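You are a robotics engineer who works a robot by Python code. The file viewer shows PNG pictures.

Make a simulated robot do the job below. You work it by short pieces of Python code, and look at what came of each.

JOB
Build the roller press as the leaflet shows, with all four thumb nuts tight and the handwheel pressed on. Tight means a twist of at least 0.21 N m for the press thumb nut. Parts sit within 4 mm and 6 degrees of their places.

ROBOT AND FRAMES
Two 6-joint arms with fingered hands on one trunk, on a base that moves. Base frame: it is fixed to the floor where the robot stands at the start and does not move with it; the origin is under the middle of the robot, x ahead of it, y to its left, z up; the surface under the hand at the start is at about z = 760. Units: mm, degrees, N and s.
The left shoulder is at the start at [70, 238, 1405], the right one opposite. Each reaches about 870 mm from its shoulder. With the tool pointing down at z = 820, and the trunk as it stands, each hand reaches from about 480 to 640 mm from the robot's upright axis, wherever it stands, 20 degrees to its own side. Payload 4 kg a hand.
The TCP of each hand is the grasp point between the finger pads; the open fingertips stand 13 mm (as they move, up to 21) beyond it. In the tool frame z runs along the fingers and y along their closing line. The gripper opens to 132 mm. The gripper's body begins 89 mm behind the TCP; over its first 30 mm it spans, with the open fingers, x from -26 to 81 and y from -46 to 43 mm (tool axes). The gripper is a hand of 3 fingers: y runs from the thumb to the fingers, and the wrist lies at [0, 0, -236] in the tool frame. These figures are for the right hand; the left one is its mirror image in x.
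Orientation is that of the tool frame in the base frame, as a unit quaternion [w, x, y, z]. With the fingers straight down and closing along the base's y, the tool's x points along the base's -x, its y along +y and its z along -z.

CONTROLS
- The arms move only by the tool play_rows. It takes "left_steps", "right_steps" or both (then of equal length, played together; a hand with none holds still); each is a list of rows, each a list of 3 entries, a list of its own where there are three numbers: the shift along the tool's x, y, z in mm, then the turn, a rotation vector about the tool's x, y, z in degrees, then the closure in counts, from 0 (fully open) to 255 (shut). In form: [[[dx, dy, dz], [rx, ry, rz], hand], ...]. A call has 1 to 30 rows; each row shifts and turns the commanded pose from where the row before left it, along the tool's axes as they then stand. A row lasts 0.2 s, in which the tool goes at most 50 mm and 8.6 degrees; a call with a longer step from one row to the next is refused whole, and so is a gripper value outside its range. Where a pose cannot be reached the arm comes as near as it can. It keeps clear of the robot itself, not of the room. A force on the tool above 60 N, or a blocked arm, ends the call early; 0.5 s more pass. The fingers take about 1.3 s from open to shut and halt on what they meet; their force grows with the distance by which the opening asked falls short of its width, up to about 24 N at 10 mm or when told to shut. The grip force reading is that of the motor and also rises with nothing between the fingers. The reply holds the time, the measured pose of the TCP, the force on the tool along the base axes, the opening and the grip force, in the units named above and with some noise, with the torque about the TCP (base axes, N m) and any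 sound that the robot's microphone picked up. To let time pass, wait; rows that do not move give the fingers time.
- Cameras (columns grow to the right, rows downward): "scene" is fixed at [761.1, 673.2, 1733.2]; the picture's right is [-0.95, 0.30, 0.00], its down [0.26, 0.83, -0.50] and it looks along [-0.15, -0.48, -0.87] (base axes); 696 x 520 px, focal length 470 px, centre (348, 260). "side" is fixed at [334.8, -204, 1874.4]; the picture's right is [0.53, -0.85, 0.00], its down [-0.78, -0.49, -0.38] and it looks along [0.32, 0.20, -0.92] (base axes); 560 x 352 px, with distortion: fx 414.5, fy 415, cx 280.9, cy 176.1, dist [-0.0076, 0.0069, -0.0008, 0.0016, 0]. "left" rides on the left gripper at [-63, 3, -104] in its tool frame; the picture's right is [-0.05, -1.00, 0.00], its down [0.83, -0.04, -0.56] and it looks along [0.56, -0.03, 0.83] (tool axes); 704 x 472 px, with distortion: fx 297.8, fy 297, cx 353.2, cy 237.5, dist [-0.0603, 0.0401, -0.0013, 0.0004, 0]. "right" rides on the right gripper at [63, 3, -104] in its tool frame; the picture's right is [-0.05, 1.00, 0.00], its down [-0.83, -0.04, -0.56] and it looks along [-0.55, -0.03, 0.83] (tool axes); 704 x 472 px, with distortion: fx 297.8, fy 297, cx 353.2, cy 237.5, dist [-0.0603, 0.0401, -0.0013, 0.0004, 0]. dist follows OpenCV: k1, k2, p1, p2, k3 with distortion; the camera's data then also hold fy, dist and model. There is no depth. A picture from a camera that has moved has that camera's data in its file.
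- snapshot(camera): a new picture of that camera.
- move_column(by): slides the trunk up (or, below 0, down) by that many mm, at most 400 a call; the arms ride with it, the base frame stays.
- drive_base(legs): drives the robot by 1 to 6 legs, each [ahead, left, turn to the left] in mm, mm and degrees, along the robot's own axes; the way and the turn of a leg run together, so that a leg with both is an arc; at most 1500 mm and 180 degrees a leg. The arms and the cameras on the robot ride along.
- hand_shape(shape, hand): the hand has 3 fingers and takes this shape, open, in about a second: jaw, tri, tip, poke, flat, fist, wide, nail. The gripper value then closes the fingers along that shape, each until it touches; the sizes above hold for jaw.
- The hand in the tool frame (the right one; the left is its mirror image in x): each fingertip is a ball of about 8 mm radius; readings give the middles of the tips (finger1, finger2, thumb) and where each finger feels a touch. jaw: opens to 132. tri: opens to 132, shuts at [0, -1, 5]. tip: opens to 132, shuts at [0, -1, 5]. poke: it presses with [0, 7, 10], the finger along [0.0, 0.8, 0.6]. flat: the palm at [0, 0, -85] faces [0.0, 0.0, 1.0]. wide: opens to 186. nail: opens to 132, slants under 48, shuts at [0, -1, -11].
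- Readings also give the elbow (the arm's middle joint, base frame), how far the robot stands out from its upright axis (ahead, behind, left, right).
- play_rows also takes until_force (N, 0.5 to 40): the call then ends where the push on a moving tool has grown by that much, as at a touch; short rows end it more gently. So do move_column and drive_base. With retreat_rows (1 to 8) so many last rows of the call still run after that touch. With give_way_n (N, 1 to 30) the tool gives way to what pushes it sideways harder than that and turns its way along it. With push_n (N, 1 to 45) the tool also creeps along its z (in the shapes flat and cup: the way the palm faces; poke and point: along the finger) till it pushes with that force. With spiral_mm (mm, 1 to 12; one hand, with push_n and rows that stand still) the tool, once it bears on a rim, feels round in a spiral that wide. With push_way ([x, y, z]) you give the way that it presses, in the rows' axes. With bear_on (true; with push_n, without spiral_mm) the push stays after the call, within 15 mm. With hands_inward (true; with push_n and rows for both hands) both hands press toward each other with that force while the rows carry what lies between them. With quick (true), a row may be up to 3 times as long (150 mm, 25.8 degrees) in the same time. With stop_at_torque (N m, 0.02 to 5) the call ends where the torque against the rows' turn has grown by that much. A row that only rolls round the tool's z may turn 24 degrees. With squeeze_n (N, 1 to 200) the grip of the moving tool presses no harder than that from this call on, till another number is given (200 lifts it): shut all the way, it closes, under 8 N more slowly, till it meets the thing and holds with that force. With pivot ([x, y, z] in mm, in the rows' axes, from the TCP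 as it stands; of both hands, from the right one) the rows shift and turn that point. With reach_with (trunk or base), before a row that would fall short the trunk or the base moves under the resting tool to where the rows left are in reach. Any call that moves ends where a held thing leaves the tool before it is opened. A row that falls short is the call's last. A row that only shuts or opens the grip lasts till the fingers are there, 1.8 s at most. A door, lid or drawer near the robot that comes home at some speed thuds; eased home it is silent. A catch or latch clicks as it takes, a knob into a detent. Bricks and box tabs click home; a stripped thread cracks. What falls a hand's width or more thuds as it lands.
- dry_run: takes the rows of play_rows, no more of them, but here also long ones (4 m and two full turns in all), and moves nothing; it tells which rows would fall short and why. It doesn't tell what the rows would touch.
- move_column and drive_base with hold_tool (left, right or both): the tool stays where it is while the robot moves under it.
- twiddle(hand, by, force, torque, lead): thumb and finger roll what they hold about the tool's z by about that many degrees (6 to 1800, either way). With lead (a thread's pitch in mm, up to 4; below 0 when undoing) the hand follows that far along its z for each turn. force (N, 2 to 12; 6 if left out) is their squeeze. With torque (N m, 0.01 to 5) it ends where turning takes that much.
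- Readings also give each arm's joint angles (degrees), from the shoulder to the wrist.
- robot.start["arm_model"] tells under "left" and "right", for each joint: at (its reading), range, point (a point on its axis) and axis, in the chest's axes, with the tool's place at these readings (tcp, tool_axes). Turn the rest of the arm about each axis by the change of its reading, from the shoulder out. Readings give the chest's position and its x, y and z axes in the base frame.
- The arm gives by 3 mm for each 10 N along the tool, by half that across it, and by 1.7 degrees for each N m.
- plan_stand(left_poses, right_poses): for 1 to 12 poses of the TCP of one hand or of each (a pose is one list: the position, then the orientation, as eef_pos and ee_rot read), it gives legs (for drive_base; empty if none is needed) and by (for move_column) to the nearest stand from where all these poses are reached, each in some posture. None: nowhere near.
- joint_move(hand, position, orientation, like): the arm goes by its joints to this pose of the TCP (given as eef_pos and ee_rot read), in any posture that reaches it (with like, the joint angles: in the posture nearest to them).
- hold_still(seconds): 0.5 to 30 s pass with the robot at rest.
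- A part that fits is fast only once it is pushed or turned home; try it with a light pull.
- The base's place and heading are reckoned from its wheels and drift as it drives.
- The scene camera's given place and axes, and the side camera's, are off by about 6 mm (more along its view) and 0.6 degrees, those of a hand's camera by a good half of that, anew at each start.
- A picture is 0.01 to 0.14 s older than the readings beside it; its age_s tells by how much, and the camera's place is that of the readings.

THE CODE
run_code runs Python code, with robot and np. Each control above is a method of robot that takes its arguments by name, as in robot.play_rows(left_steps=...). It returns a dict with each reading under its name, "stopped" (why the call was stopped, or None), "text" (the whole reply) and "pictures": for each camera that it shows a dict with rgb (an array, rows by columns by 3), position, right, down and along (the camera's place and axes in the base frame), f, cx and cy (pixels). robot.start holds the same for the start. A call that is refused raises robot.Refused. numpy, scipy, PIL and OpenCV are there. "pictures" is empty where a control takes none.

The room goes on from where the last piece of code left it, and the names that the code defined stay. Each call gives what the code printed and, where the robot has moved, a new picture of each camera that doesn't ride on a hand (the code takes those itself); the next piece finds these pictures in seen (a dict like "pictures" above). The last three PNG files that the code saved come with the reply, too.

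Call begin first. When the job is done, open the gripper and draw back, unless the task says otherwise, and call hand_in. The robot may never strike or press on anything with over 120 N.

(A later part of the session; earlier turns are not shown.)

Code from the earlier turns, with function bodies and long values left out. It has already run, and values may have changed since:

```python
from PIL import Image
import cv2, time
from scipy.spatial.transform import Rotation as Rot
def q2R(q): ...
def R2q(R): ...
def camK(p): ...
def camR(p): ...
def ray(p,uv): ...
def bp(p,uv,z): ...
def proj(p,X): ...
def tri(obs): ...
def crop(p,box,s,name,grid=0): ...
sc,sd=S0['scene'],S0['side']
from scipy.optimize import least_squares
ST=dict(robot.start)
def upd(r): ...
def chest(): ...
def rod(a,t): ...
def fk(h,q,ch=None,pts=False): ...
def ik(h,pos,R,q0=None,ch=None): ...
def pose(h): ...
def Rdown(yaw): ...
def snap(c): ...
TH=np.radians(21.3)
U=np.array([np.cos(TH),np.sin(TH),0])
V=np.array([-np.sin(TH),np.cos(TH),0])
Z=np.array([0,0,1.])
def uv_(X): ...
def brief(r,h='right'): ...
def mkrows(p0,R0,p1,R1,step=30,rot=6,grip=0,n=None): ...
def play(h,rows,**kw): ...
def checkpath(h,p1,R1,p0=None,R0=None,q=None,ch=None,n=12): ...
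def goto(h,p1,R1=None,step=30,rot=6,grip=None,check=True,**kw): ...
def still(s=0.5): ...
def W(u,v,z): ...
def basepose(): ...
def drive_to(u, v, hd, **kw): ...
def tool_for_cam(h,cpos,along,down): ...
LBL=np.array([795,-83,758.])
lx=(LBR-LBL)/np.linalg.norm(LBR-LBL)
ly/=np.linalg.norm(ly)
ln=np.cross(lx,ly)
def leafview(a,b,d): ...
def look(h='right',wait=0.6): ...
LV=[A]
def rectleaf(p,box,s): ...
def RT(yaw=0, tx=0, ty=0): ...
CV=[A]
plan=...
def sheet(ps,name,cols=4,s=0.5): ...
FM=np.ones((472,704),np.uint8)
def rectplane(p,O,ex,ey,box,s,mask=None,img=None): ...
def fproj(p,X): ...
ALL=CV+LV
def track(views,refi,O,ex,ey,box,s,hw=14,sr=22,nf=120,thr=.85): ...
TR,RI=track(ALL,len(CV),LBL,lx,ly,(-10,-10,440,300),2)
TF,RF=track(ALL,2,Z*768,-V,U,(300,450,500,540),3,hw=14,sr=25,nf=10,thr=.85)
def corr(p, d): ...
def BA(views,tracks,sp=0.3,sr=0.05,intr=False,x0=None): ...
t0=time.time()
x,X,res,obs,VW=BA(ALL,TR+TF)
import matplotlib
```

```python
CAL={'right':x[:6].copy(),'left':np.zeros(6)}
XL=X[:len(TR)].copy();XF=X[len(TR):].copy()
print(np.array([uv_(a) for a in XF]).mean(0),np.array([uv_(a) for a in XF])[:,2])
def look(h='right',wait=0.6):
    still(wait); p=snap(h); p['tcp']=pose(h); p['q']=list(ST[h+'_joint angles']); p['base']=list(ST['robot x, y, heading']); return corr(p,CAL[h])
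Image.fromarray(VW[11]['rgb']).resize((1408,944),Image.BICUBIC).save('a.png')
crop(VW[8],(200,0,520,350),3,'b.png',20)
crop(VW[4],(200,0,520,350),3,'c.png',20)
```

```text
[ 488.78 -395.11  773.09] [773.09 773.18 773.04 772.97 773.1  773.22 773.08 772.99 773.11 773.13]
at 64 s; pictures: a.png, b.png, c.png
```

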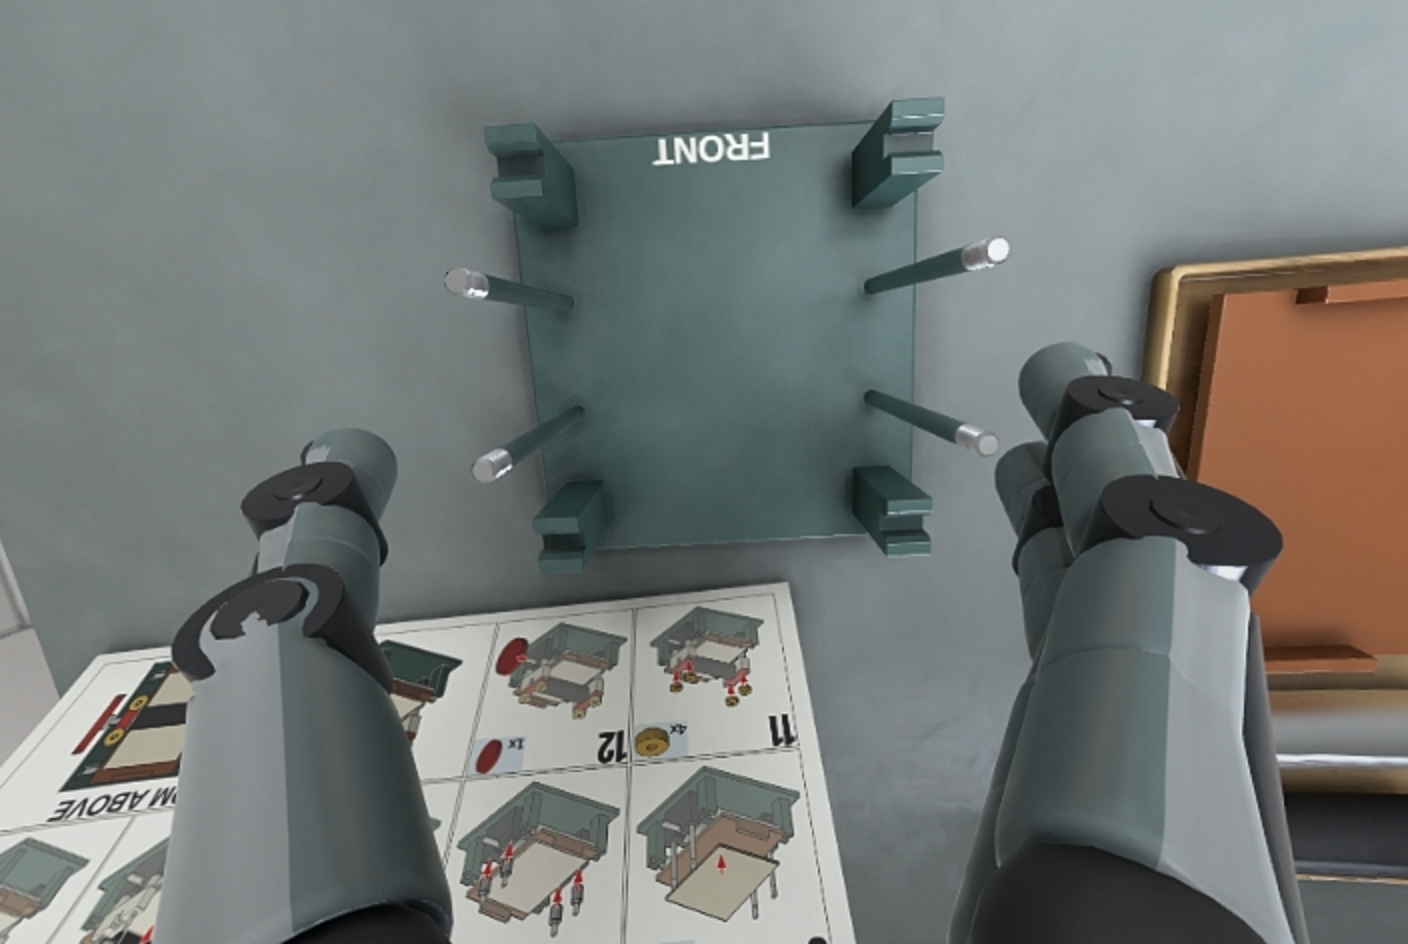

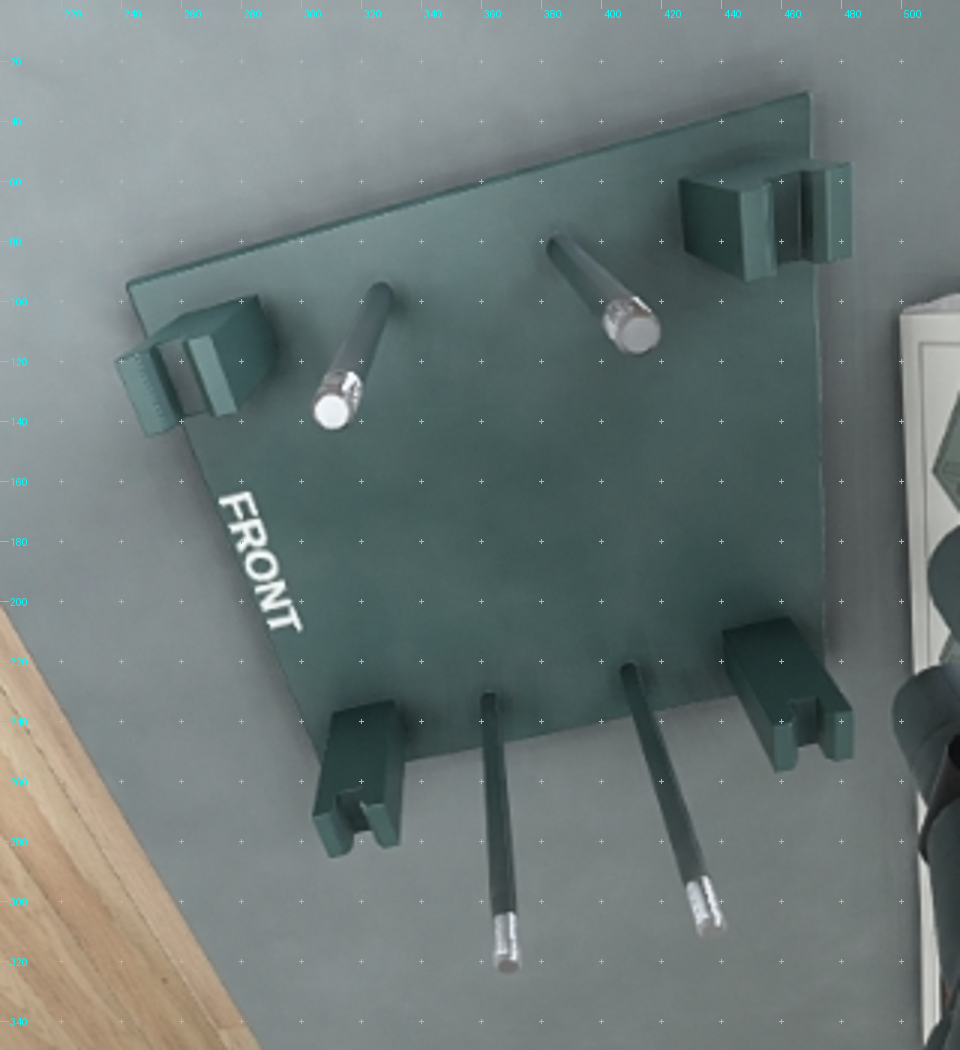

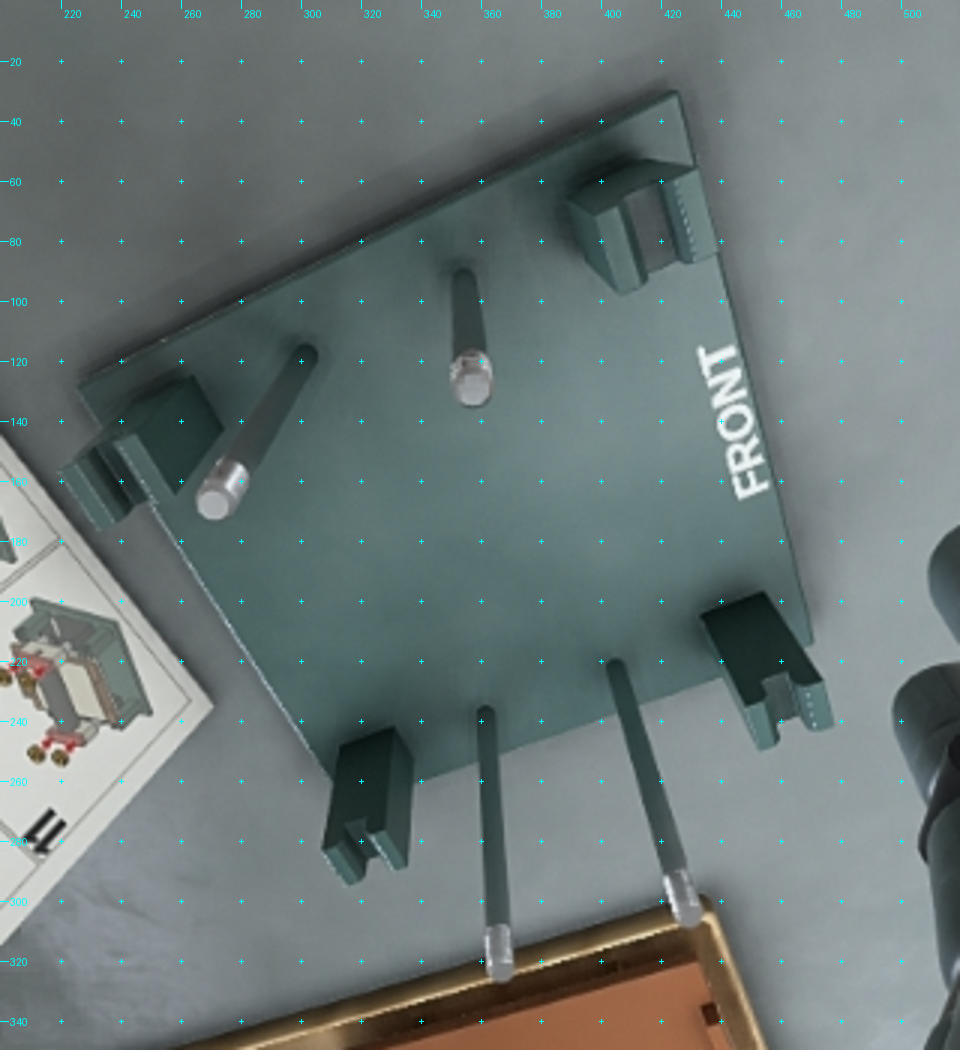

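```python
def px(X,Y,s=2,x0=0,y0=0): return np.array([X/s-.5+x0,Y/s-.5+y0])
pk={'FR':[(459,282),(508,965),(473,386)],'BR':[(485,469),(712,928),(213,504)],'FL':[(998,250),(331,411),(690,918)],'BL':[(987,445),(637,329),(501,974)]}
STUD={}
for k,v in pk.items():
    X_,e=tri([(VW[11],px(*v[0])),(VW[8],px(*v[1],3,200)),(VW[4],px(*v[2],3,200))]);STUD[k]=X_;print(k,uv_(X_),e)
for n,v,pt in [('FL',8,(127,287)),('BL',8,(810,93)),('FR',4,(679,91)),('BR',4,(79,387)),('FL',4,(814,641))]: print(n,uv_(bp(VW[v],px(*pt,3,200),773.1)))
print('fork FL front-left',*(lambda a:(uv_(a[0]),a[1]))(tri([(VW[11],px(944,97)),(VW[8],px(114,360,3,200)),(VW[4],px(834,727,3,200))])))
print('fork FR front-right',*(lambda a:(uv_(a[0]),a[1]))(tri([(VW[11],px(484,127)),(VW[8],px(331,857,3,200)),(VW[4],px(697,167,3,200))])))
print('fork BL back-left',*(lambda a:(uv_(a[0]),a[1]))(tri([(VW[11],px(930,553)),(VW[8],px(852,162,3,200)),(VW[4],px(349,885,3,200))])))
```

```text
FR [ 557.3  -469.    907.46] [1.29, 0.65, 0.89]
BR [ 613.24 -468.35  907.42] [0.96, 0.39, 0.51]
FL [ 556.08 -315.22  907.81] [0.42, 0.24, 0.23]
BL [ 612.28 -314.32  907.24] [0.56, 0.27, 0.26]
FL [ 480.41 -294.35  773.1 ]
BL [ 687.25 -292.01  773.1 ]
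FR [ 481.54 -491.59  773.1 ]
BR [ 687.67 -490.22  773.1 ]
FL [ 480.04 -296.18  773.1 ]
fork FL front-left [ 493.35 -305.89  838.09] [0.29, 0.14, 0.15]
fork FR front-right [ 494.92 -479.29  838.02] [0.24, 0.18, 0.05]
fork BL back-left [ 674.42 -304.41  837.58] [0.19, 0.88, 0.55]
at 64 s; pictures: none, as the robot has not moved
```

```python
from PIL import ImageDraw
PO=np.mean(list(STUD.values()),0);PO[2]=773.1
PYAW=np.degrees(TH)+0.45
PR=Rot.from_euler('z',PYAW,degrees=True).as_matrix()
def P(a,b,z): return PO+PR@np.array([a,b,z],float)
def Pinv(X): return (np.array(X)-PO)@PR
print({k:Pinv(v) for k,v in STUD.items()})
def circ(c,r,ax=(0,0,1),n=40):
    ax=np.array(ax,float);e1=np.cross(ax,[1,0.3,0.1]);e1/=np.linalg.norm(e1);e2=np.cross(ax,e1);t=np.linspace(0,2*np.pi,n+1)
    return np.array(c)+r*(np.cos(t)[:,None]*e1+np.sin(t)[:,None]*e2)
def rect(a0,a1,b0,b1,z):
    c=np.array([(a0,b0,z),(a1,b0,z),(a1,b1,z),(a0,b1,z),(a0,b0,z)],float)
    return np.concatenate([np.linspace(c[i],c[i+1],8) for i in range(4)])
def toW(L,O=None,R=None): return [(PO if O is None else O)+np.array(l)@(PR if R is None else R).T for l in L]
def pressmodel():
    L=[rect(-103.5,103.5,-99,99,0)]
    for sa in(-1,1):
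        for sb in(-1,1):
            L+=[circ((28*sa,77*sb,134.4),3),circ((28*sa,77*sb,0),4),rect(sa*78-12,sa*78+12,sb*77-10,sb*77+10,64.8)]
    return toW(L)
def overlay(p,Ls,name,box=(0,0,704,472),s=2,cols=None):
    x0,y0,x1,y1=box
    I=np.array(Image.fromarray(p['rgb']).crop(box).resize((int((x1-x0)*s),int((y1-y0)*s)),Image.BICUBIC))
    for i,l in enumerate(Ls):
        uv=(fproj(p,l)-[x0,y0]+.5)*s-.5
        cv2.polylines(I,[np.round(uv*16).astype(np.int32)],False,(255,0,255) if cols is None else cols[i],1,cv2.LINE_AA,4)
    if name: Image.fromarray(I).save(name)
    return I
# leaflet plane refit + texture
c_=XL.mean(0);n_=np.linalg.svd(XL-c_)[2][2];n_*=np.sign(n_@ln);print('leaf flat',np.std((XL-c_)@n_),(c_-LBL)@ln,n_@ln)
L_O=LBL-n_*((LBL-c_)@n_);L_x=lx-n_*(n_@lx);L_x/=np.linalg.norm(L_x);L_y=np.cross(n_,L_x)
LBOX=(-10,-10,440,300)
acc=[];ms=[]
for p in VW:
    a,m=rectplane(p,L_O,L_x,L_y,LBOX,2,FM); g=cv2.cvtColor(a,cv2.COLOR_RGB2GRAY).astype(np.float32); m=cv2.erode(m,np.ones((9,9),np.uint8))>0
    g[~m]=np.nan; acc.append(g/np.nanpercentile(g,80)*200)
LTEX=np.nan_to_num(np.nanmedian(np.array([acc[i] for i in (0,1,3,5,6,12,14,15,16,17)]),0),nan=200).astype(np.float32)
Image.fromarray(LTEX.clip(0,255).astype(np.uint8)).save('a.png')
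overlay(VW[11],pressmodel(),'b.png',(200,30,520,310),3.5)
parts={'blkA':(364,291,810),'blkB':(331,435,810),'upA':(393,280,795),'upB':(369,464,795),'drive':(285,315,800),'black':(259,333,800),'idl1':(361,393,790),'idl2':(346,403,790),'bed':(330,270,780),'sheet':(382,354,785),'sp1':(399,316,790),'sp2':(325,405,790),'sp3':(405,406,790),'sp4':(426,434,790),'strap1':(421,314,775),'strap2':(469,367,775),'n1':(335,313,778),'n2':(446,341,778),'n3':(298,403,778),'n4':(399,442,778),'wheel':(441,391,790)}
for k,(a,b,z) in parts.items(): print(k,uv_(bp(sc,(a,b),z)))
```

```text
{'FR': array([-28.03, -77.07, 134.36]), 'BR': array([ 27.91, -76.85, 134.32]), 'FL': array([-28.04,  76.73, 134.71]), 'BL': array([ 28.16,  77.19, 134.14])}
leaf flat 0.10312220175899897 -2.5079149904339544 0.9996024761945882
code22:38: RuntimeWarning: All-NaN slice encountered
  LTEX=np.nan_to_num(np.nanmedian(np.array([acc[i] for i in (0,1,3,5,6,12,14,15,16,17)]),0),nan=200).astype(np.float32)
blkA [642.39  19.57 810.  ]
blkB [881.74 210.69 810.  ]
upA [568.88  33.94 795.  ]
upB [857.1 292.5 795. ]
drive [807.92 -46.34 800.  ]
black [874.08 -47.01 800.  ]
idl1 [784.89 182.27 790.  ]
idl2 [820.41 178.81 790.  ]
bed [659.   -82.01 780.  ]
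sheet [698.28 146.6  785.  ]
sp1 [615.07 106.28 790.  ]
sp2 [855.02 155.93 790.  ]
sp3 [733.66 256.02 790.  ]
sp4 [737.68 319.96 790.  ]
strap1 [568.64 129.28 775.  ]
strap2 [572.83 279.11 775.  ]
n1 [715.88   9.45 778.  ]
n2 [571.12 209.   778.  ]
n3 [893.4  116.55 778.  ]
n4 [785.39 297.71 778.  ]
wheel [657.89 279.34 790.  ]
at 64 s; pictures: a.png, b.png
```

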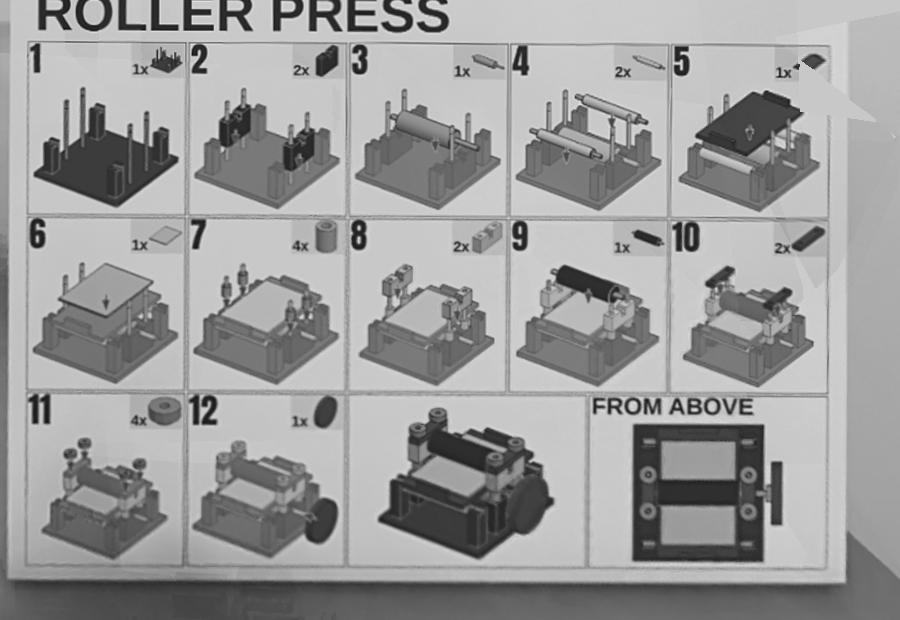

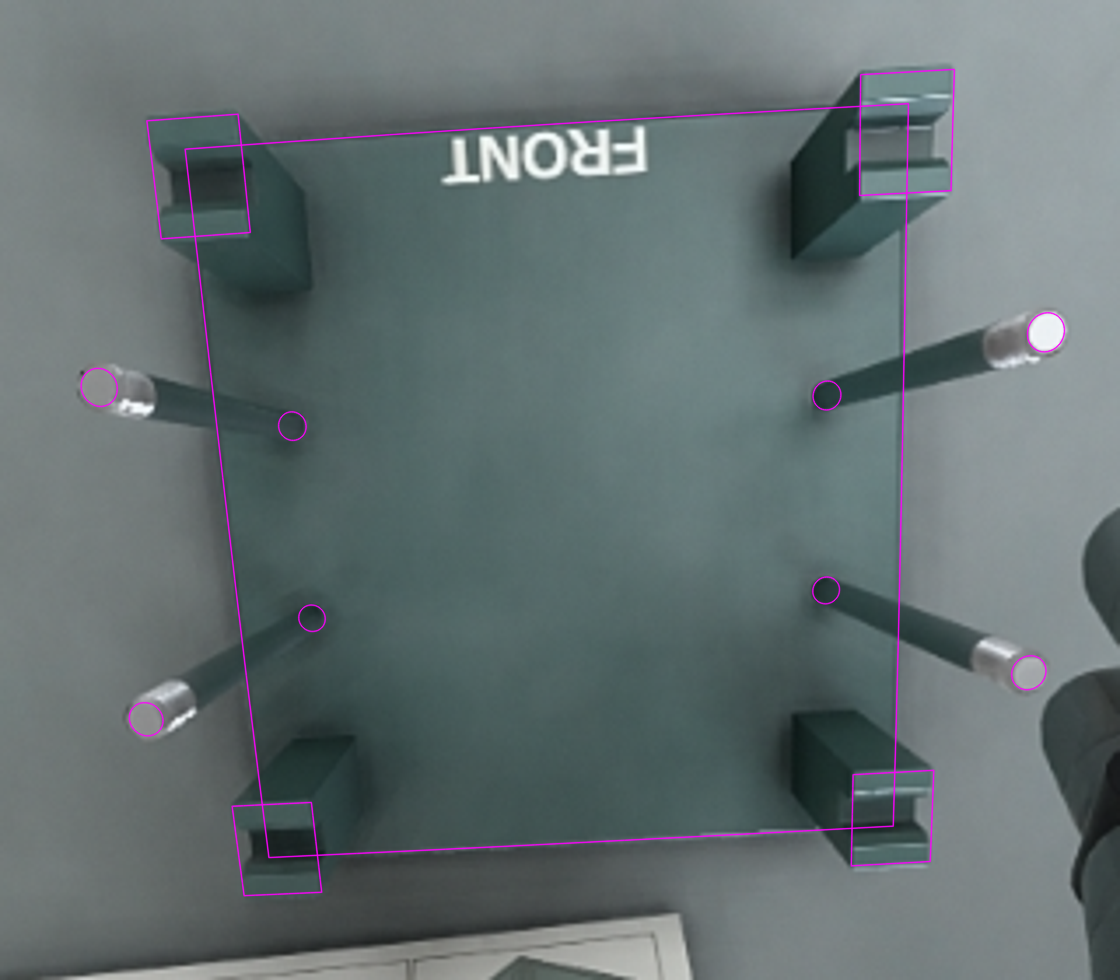

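```python
_G=cv2.GaussianBlur(LTEX,(0,0),1.0)
_m=np.zeros(LTEX.shape,np.uint8);_m[45:565,30:815]=1;_m[30:100,770:]=0
LPTS=cv2.goodFeaturesToTrack(_G,220,0.02,18,mask=_m,blockSize=9)[:,0].astype(int)
def xform(p,T):
    R,t=T;o=dict(p);o['position']=R@p['position']+t;o['right'],o['down'],o['along']=(R@camR(p)).T
    if 'tcp' in p: o['tcp']=(R@p['tcp'][0]+t,R@p['tcp'][1])
    return o
ID=(np.eye(3),np.zeros(3))
def relT(p,q):
    R=camR(q)@camR(p).T; return R,q['position']-R@p['position']
def locate(p,T0=None,verbose=True,srs=(50,8,4)):
    q=xform(p,T0 or ID);hw=15
    for sr in srs:
        a,m=rectplane(q,L_O,L_x,L_y,LBOX,2,np.ones((472,704),np.uint8))
        g=cv2.GaussianBlur(cv2.cvtColor(a,cv2.COLOR_RGB2GRAY).astype(np.float32),(0,0),1.0)
        m=cv2.erode(m,np.ones((2*hw+3,2*hw+3),np.uint8),borderValue=0)
        X3=[];X2=[];D=[]
        for x,y in LPTS:
            T=_G[y-hw:y+hw+1,x-hw:x+hw+1];x0,y0=max(0,x-hw-sr),max(0,y-hw-sr)
            c=cv2.matchTemplate(g[y0:y+hw+sr+1,x0:x+hw+sr+1],T,cv2.TM_CCOEFF_NORMED);_,mx,_,(a_,b_)=cv2.minMaxLoc(c)
            if mx<(.8 if sr>10 else .9) or a_ in(0,c.shape[1]-1) or b_ in(0,c.shape[0]-1) or not m[y0+b_+hw,x0+a_+hw]: continue
            da=(c[b_,a_-1]-c[b_,a_+1])/(2*(c[b_,a_-1]-2*c[b_,a_]+c[b_,a_+1]));db=(c[b_-1,a_]-c[b_+1,a_])/(2*(c[b_-1,a_]-2*c[b_,a_]+c[b_+1,a_]))
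            X2.append(L_O+L_x*(LBOX[0]+(x0+a_+da+hw)/2)+L_y*(LBOX[3]-(y0+b_+db+hw)/2));X3.append(L_O+L_x*(LBOX[0]+x/2)+L_y*(LBOX[3]-y/2))
        if len(X3)<8: print('locate: too few',len(X3)); return None,None
        X3=np.array(X3);X2=np.array(X2);uv=fproj(q,X2)
        if sr>10:
            d=X2-X3;cnt=(np.linalg.norm(d[:,None]-d[None],axis=2)<4);k=cnt[cnt.sum(1).argmax()];X3,uv=X3[k],uv[k]
        zref=camR(p)[2]
        def f(d):
            o=corr(q,d)
            return np.r_[(fproj(o,X3)-uv).ravel()/.15,(camR(o)[2]-zref)/np.radians(.15),(o['position'][2]-p['position'][2])/1.5]
        s=least_squares(f,np.zeros(6),loss='cauchy' if sr<10 else 'soft_l1');q=corr(q,s.x)
    e=np.linalg.norm(fproj(q,X3)-uv,axis=1);T=relT(p,q);q=xform(p,T)
    if verbose: print('locate n',len(X3),'med',np.median(e).round(2),'shift at tcp',(q['tcp'][0]-p['tcp'][0])@PR,'rot',np.degrees(Rot.from_matrix(T[0]).as_rotvec())@PR)
    return q,T
for i in (0,2,4,8,11,13):
    q,T=locate(corr(CV[i],CAL['right']));print('  ',q['position']-VW[i]['position'])
r=goto('right',W(580,-400,985),RT(0));brief(r);print(ST['right_joint angles'],ST['chest position'],ST['trunk travel left (down, up)'])
```

```text
locate n 140 med 0.05 shift at tcp [-0.44 -0.24 -0.9 ] rot [ 0.11 -0.03 -0.18]
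   [-0.16 -0.05 -0.32]
locate n 81 med 0.05 shift at tcp [-0.28  1.3  -0.43] rot [0.05 0.03 0.01]
   [-0.25  0.26 -0.16]
locate n 47 med 0.05 shift at tcp [ 0.12 -0.29  0.62] rot [-0.01  0.1   0.03]
   [ 0.47 -0.01  0.4 ]
locate n 34 med 0.04 shift at tcp [-0.57  0.1  -0.48] rot [ 0.   -0.02 -0.07]
   [-0.25  0.07 -0.23]
locate n 69 med 0.05 shift at tcp [-0.08  0.42 -0.21] rot [ 0.02 -0.03  0.03]
   [-0.2   0.   -0.19]
locate n 40 med 0.06 shift at tcp [ 1.12 -0.04 -1.14] rot [-0.05  0.01 -0.01]
   [ 0.31  0.33 -0.18]
t=65.5 stop=None p=[ 685.9 -162.   985.8] uvz=[ 580.2  -400.09  985.8 ] F=[0.3, -0.1, 0.3] T=[0.02, -0.02, -0.01] w=131.8 g=0.1
[10.4, 22.7, 0.0, 88.8, 22.9, -99.1, -91.0] [114.9, 22.2, 1484.3] [-930.0, 10.0]
at 65 s; pictures: scene, side
```

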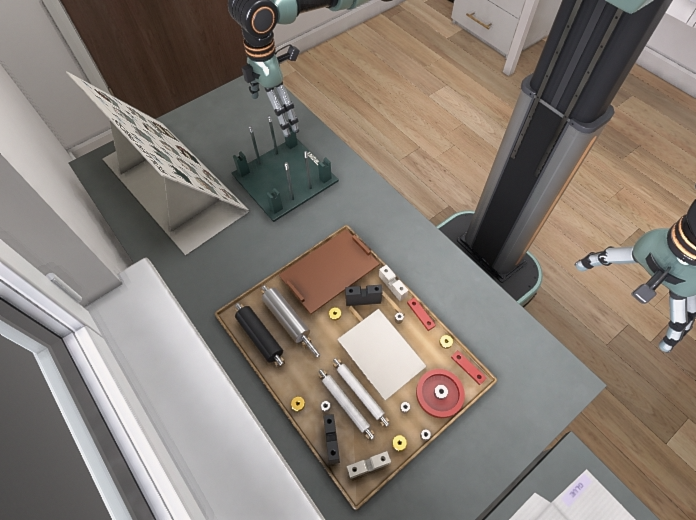

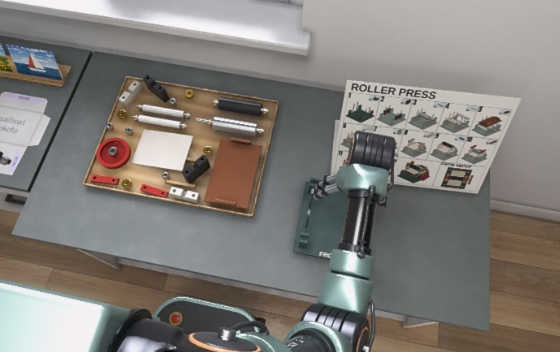

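```python
r=drive_to(111,-19,42)
def rel(h='right'):
    p,R=pose(h);b,t=basepose();Rb=Rot.from_euler('z',t,degrees=True).as_matrix();return Rb.T@(p-b)
r=upd(robot.move_column(by=-60));brief(r);print(rel(),ST['right_joint angles'])
TV=[]
for u,v,z,y in [(640,20,920,0),(620,-70,920,0),(690,-40,920,-30),(690,100,920,0),(620,120,920,40),(700,30,900,60)]:
    q,e,mg,j=checkpath('right',W(u,v,z),RT(y));print(q,e,mg)
    if e>1: continue
    r=goto('right',W(u,v,z),RT(y),rot=7)
    if r['stopped']: brief(r);break
    TV.append(look())
sheet(TV,'a.png',3,.7)
```

```text
base [112.66 -20.74   0.  ] 42.3 None
t=69.0 stop=None p=[656.5 274.4 925.7] uvz=[711.33  17.18 925.7 ] F=[0.5, 0.1, -0.3] T=[0.02, 0.02, 0.0] w=131.8 g=0.1
[ 468.97 -374.05  925.7 ] [10.5, 22.5, 0.0, 88.6, 22.7, -99.1, -91.1]
[   0.91   17.06    0.    101.37   17.38 -101.84  -44.4 ] 0.002665780002745275 13.158202030965484
[-14.98  36.11   0.   111.35  34.7  -92.56 -35.37] 0.0026657800028880877 13.136581495571022
[  0.03  31.05   0.    96.6   31.16 -95.77 -14.37] 0.002665780002753437 19.229950782953736
[ 17.8    8.59   0.    82.02   8.23 -99.95 -49.  ] 0.002665780002702846 14.445868877314155
[  10.52   -0.61    0.     92.38   -0.65 -102.92  -87.81] 0.0026657800027717815 12.0780163886091
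[  10.5    18.15    0.     85.42   17.91  -96.2  -109.21] 0.002665780002602524 12.665862171888307
at 82 s; pictures: scene, side, a.png
```

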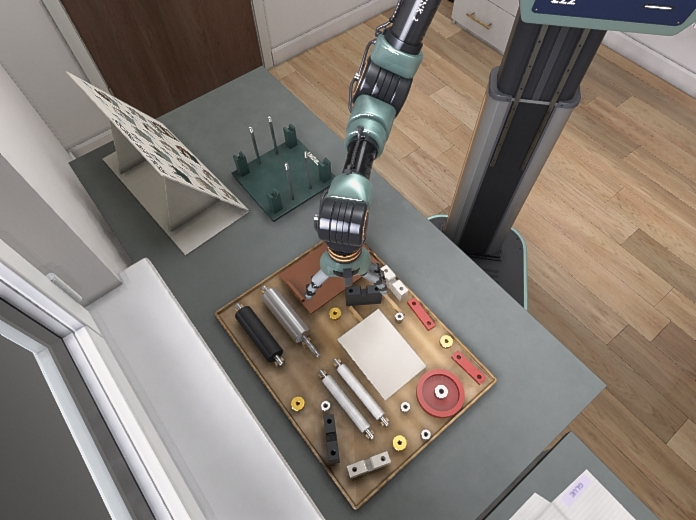

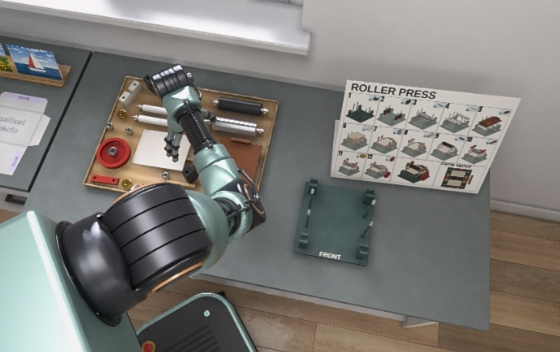

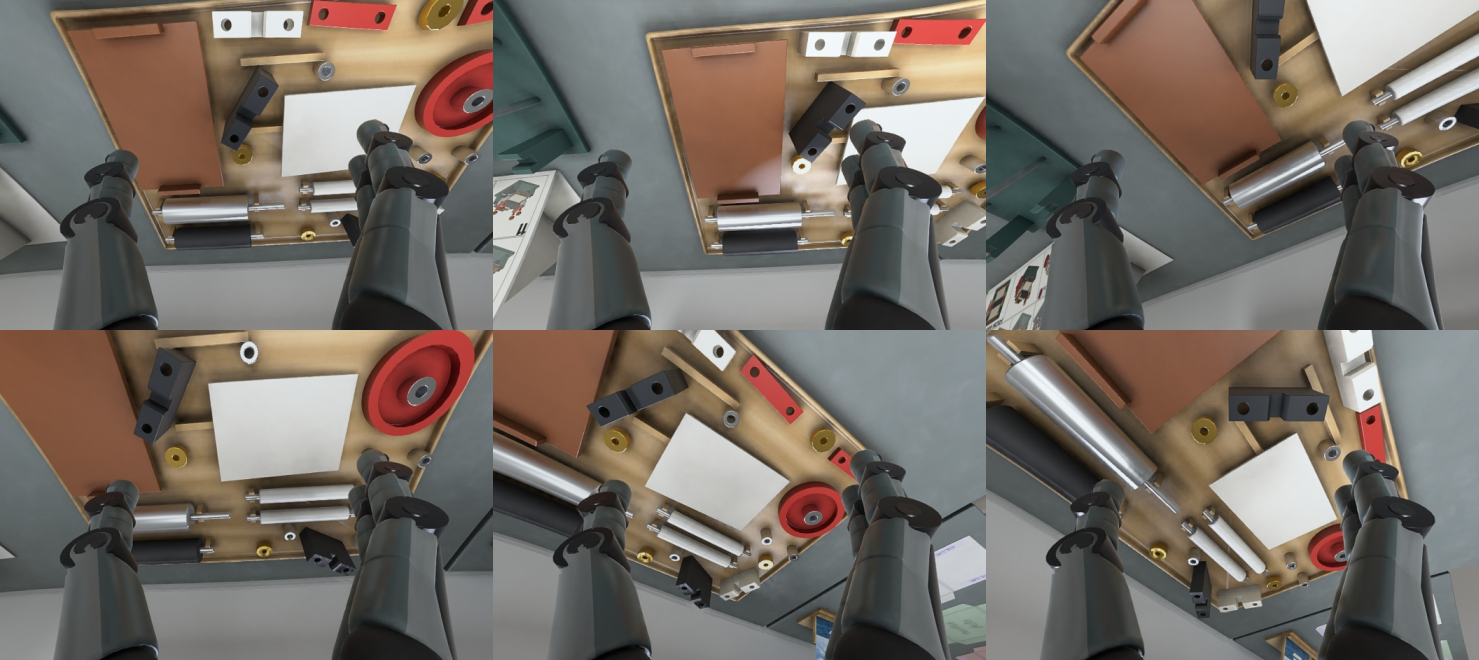

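```python
crop(TV[0],(80,0,704,380),2.3,'a.png',20)
crop(TV[5],(0,0,640,420),2.3,'b.png',20)
crop(TV[3],(130,0,704,370),2.3,'c.png',20)
```

```text
at 82 s; pictures: a.png, b.png, c.png
```

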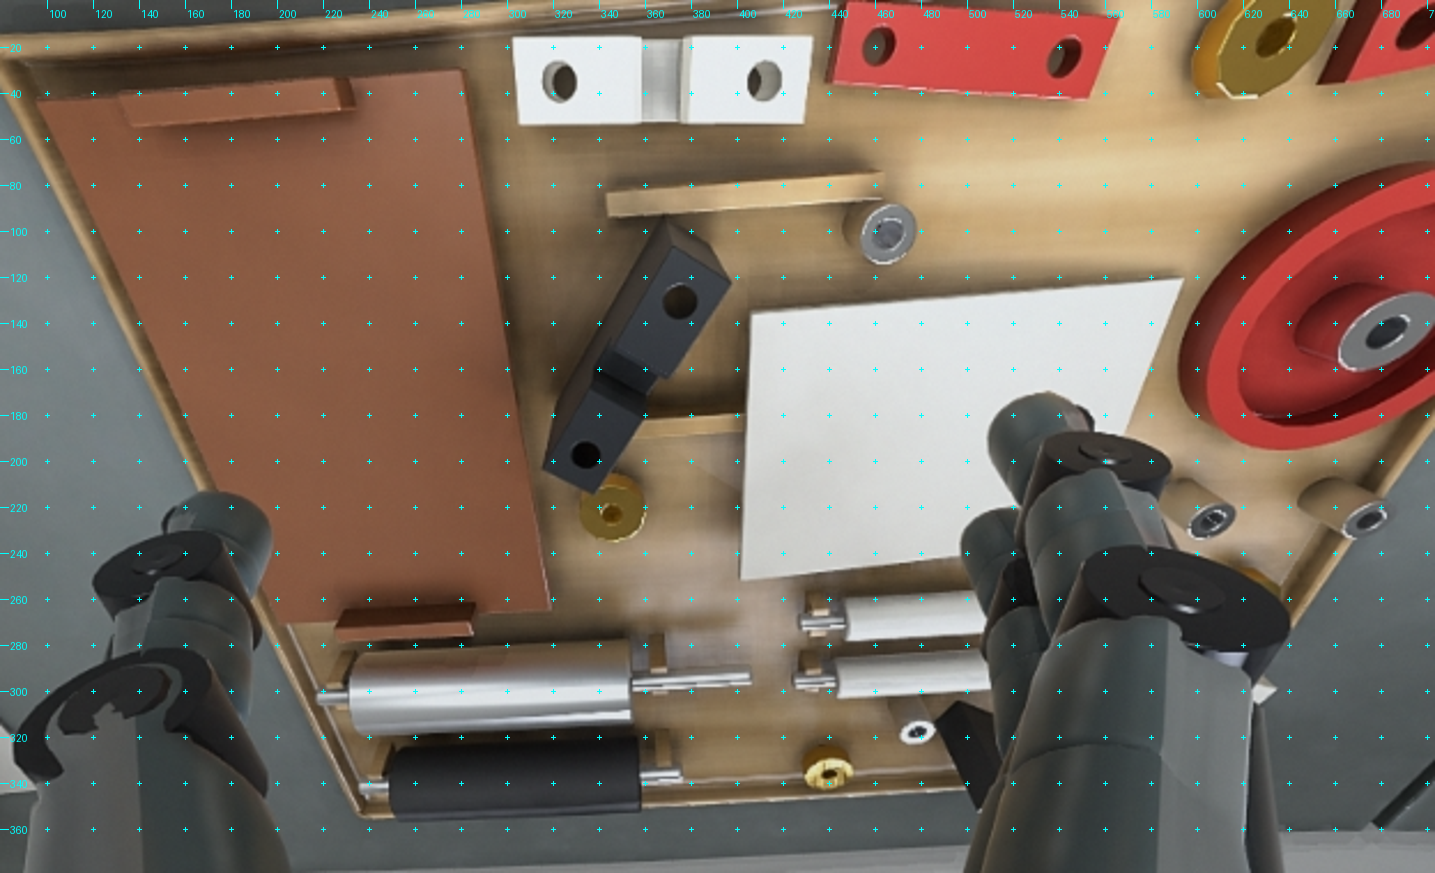

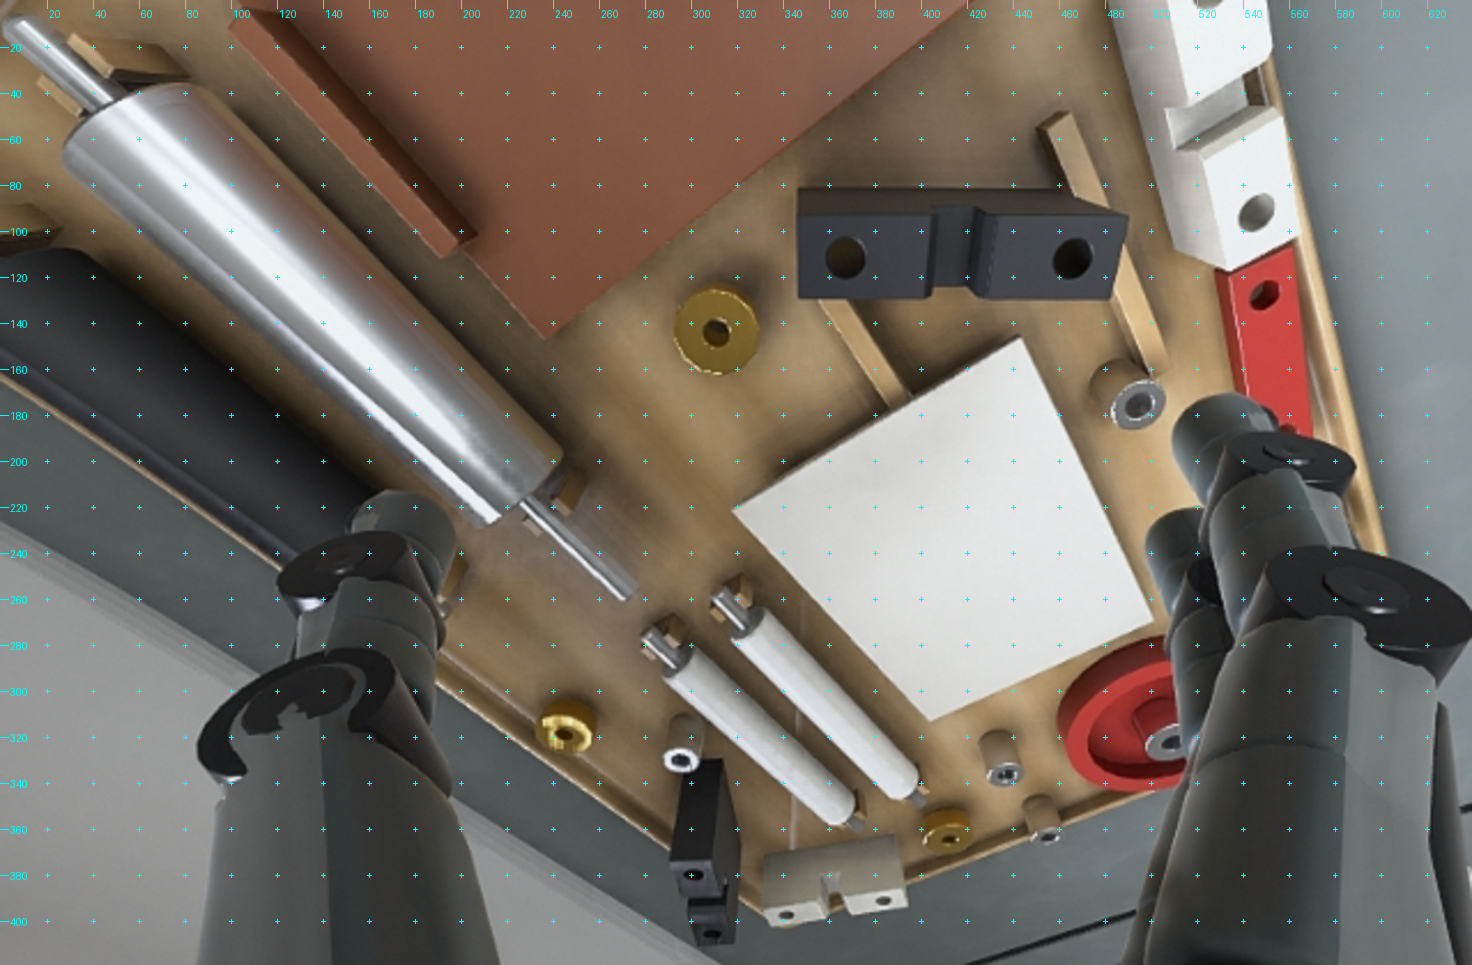

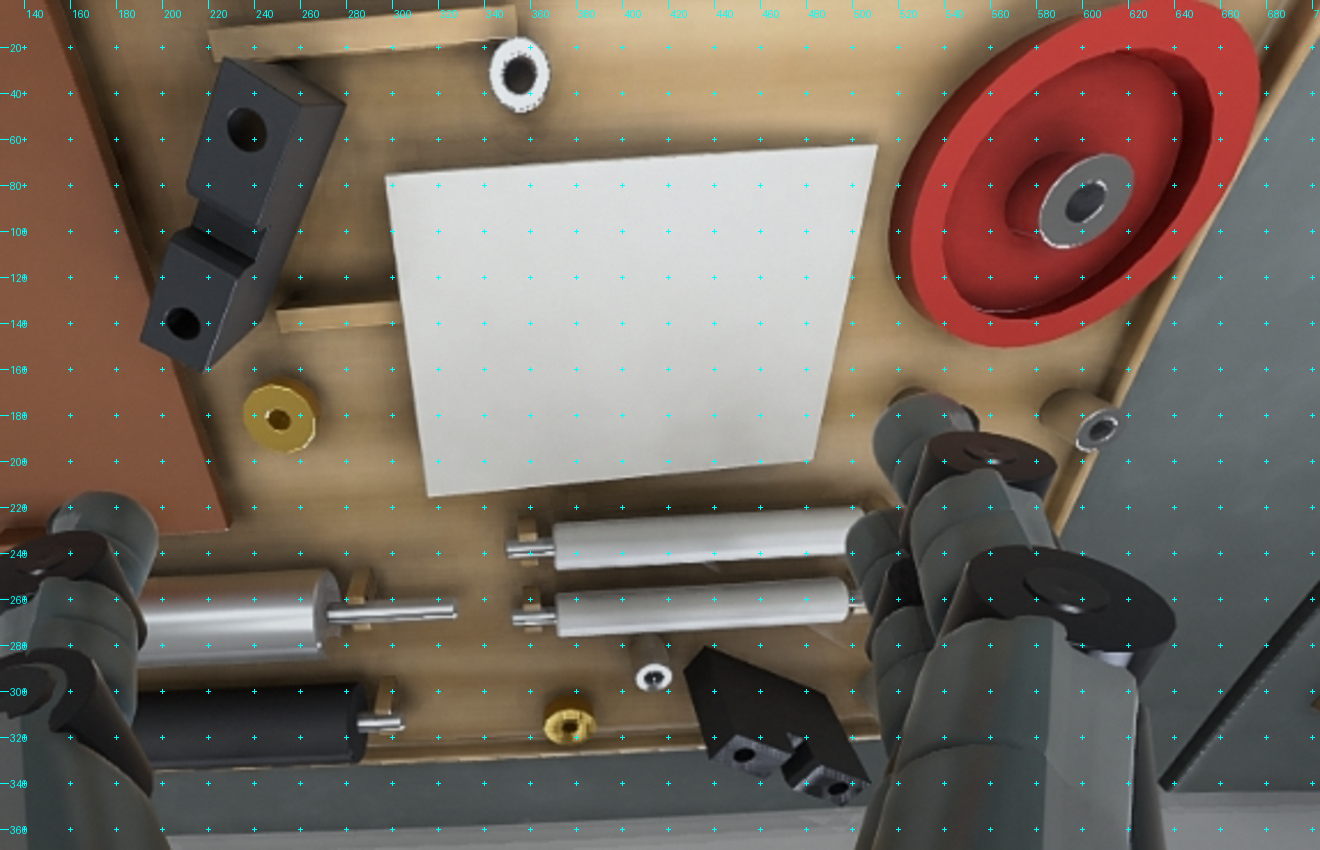

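```python
def T3(name,*a,cfg):
    X_,e=tri([(cfg[i][0],px(*pt,*cfg[i][1:])) for i,pt in enumerate(a) if pt is not None]);print(name,uv_(X_),e);return X_
cfg=[(TV[0],2.3,80,0),(TV[5],2.3,0,0),(TV[3],2.3,130,0)]
sh=[T3('sheet NR',(752,313),(1021,338),(386,177),cfg=cfg),T3('sheet NL',(1184,278),(1153,622),(877,145),cfg=cfg),T3('sheet FL',None,(931,721),(813,459),cfg=cfg),T3('sheet FR',(741,579),(732,511),(428,496),cfg=cfg)]
hn=T3('hole near',(679,301),(1072,258),(246,129),cfg=cfg);hf=T3('hole far',(586,455),(845,257),(183,323),cfg=cfg);print(np.linalg.norm(hn-hf))
c=[T3('c',(542,467),(798,214),(140,340),cfg=cfg),T3('c',(595,493),(798,298),(205,373),cfg=cfg),T3('c',(731,283),(1112,299),(301,105),cfg=cfg),T3('c',(675,247),(1128,215),(224,58),cfg=cfg)]
print([np.linalg.norm(c[i]-c[i-1]).round(1) for i in range(4)])
T3('bed FL',(551,609),(546,340),(230,529),cfg=cfg)
T3('strip1 R',(611,217),(1044,126),(215,60),cfg=cfg)
T3('sp1',(888,233),(1138,404),(520,74),cfg=cfg)
T3('n1',(611,513),(716,332),(279,419),cfg=cfg)
T3('hub',(1386,332),(1172,742),(1086,201),cfg=cfg)
T3('upA hole',(764,80),(1256,212),None,cfg=cfg)
T3('strap hole',(879,46),(1264,293),None,cfg=cfg)
T3('drive end',(750,678),(631,593),(456,611),cfg=cfg)
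T3('blkB h1',None,(693,874),(744,753),cfg=cfg);T3('blkB h2',None,(712,934),(838,788),cfg=cfg)
T3('blkA bottom corner',(668,219),(1075,194),None,cfg=cfg);T3('blkA bottom corner',None,(797,187),None,cfg=cfg) if 0 else 0
```

```text
sheet NR [641.69  66.51 786.93] [1.45, 0.45, 1.41]
sheet NL [640.91 223.27 771.41] [2.45, 0.98, 1.86]
sheet FL [753.17 222.48 772.62] [0.25, 0.3]
sheet FR [754.77  66.96 787.07] [0.99, 1.07, 0.79]
hole near [626.69  39.23 824.19] [1.34, 0.75, 1.17]
hole far [673.45   8.72 824.23] [0.82, 0.59, 0.72]
55.821395379878574
c [677.59  -5.78 823.57] [0.87, 0.88, 0.74]
c [688.47  10.54 823.39] [1.04, 0.72, 0.89]
c [622.19  53.94 824.77] [1.12, 0.18, 1.25]
c [611.98  37.81 824.22] [1.78, 0.63, 1.57]
[np.float64(78.8), np.float64(19.6), np.float64(79.2), np.float64(19.1)]
bed FL [765.63 -15.73 787.92] [0.36, 0.91, 0.32]
strip1 R [610.02  19.17 776.7 ] [1.94, 1.04, 1.33]
sp1 [617.57 108.56 787.93] [1.71, 0.47, 1.41]
n1 [721.89  13.23 781.05] [0.61, 0.81, 0.49]
hub [658.3  283.2  789.97] [2.71, 0.6, 1.73]
upA hole [573.89  65.56 797.51] [0.06, 0.07]
strap hole [566.66 103.46 772.84] [0.55, 0.54]
drive end [807.96  72.85 792.8 ] [0.48, 0.65, 0.32]
blkB h1 [872.23 196.88 824.02] [1.05, 1.04]
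blkB h2 [898.58 244.42 825.17] [0.7, 0.73]
blkA bottom corner [610.48  39.02 780.51] [0.27, 0.33]
at 82 s; pictures: none, as the robot has not moved
```

```python
def Rz(a): return Rot.from_euler('z',a,degrees=True).as_matrix()
def blockmodel(H=57,L=79,Wd=19.5,hole=5,sw=5,sd=14):
    # origin top centre, x long
    M=[rect(-L/2,L/2,-Wd/2,Wd/2,0),rect(-L/2,L/2,-Wd/2,Wd/2,-H),circ((28,0,0),hole),circ((-28,0,0),hole)]
    if sd: M.append(rect(-sw,sw,-Wd/2,Wd/2,-sd))
    return M
def frame_from_holes(hn,hf):
    d=hf-hn; return (hn+hf)/2, Rz(np.degrees(np.arctan2(d[1],d[0])))
O,R=frame_from_holes(hn,hf)
overlay(TV[5],toW(blockmodel(),O,R),'a.png',(330,60,510,150),7)
overlay(TV[1],toW(blockmodel(),O,R),'b.png',(400,100,560,250),6)
```

```text
at 82 s; pictures: a.png, b.png
```

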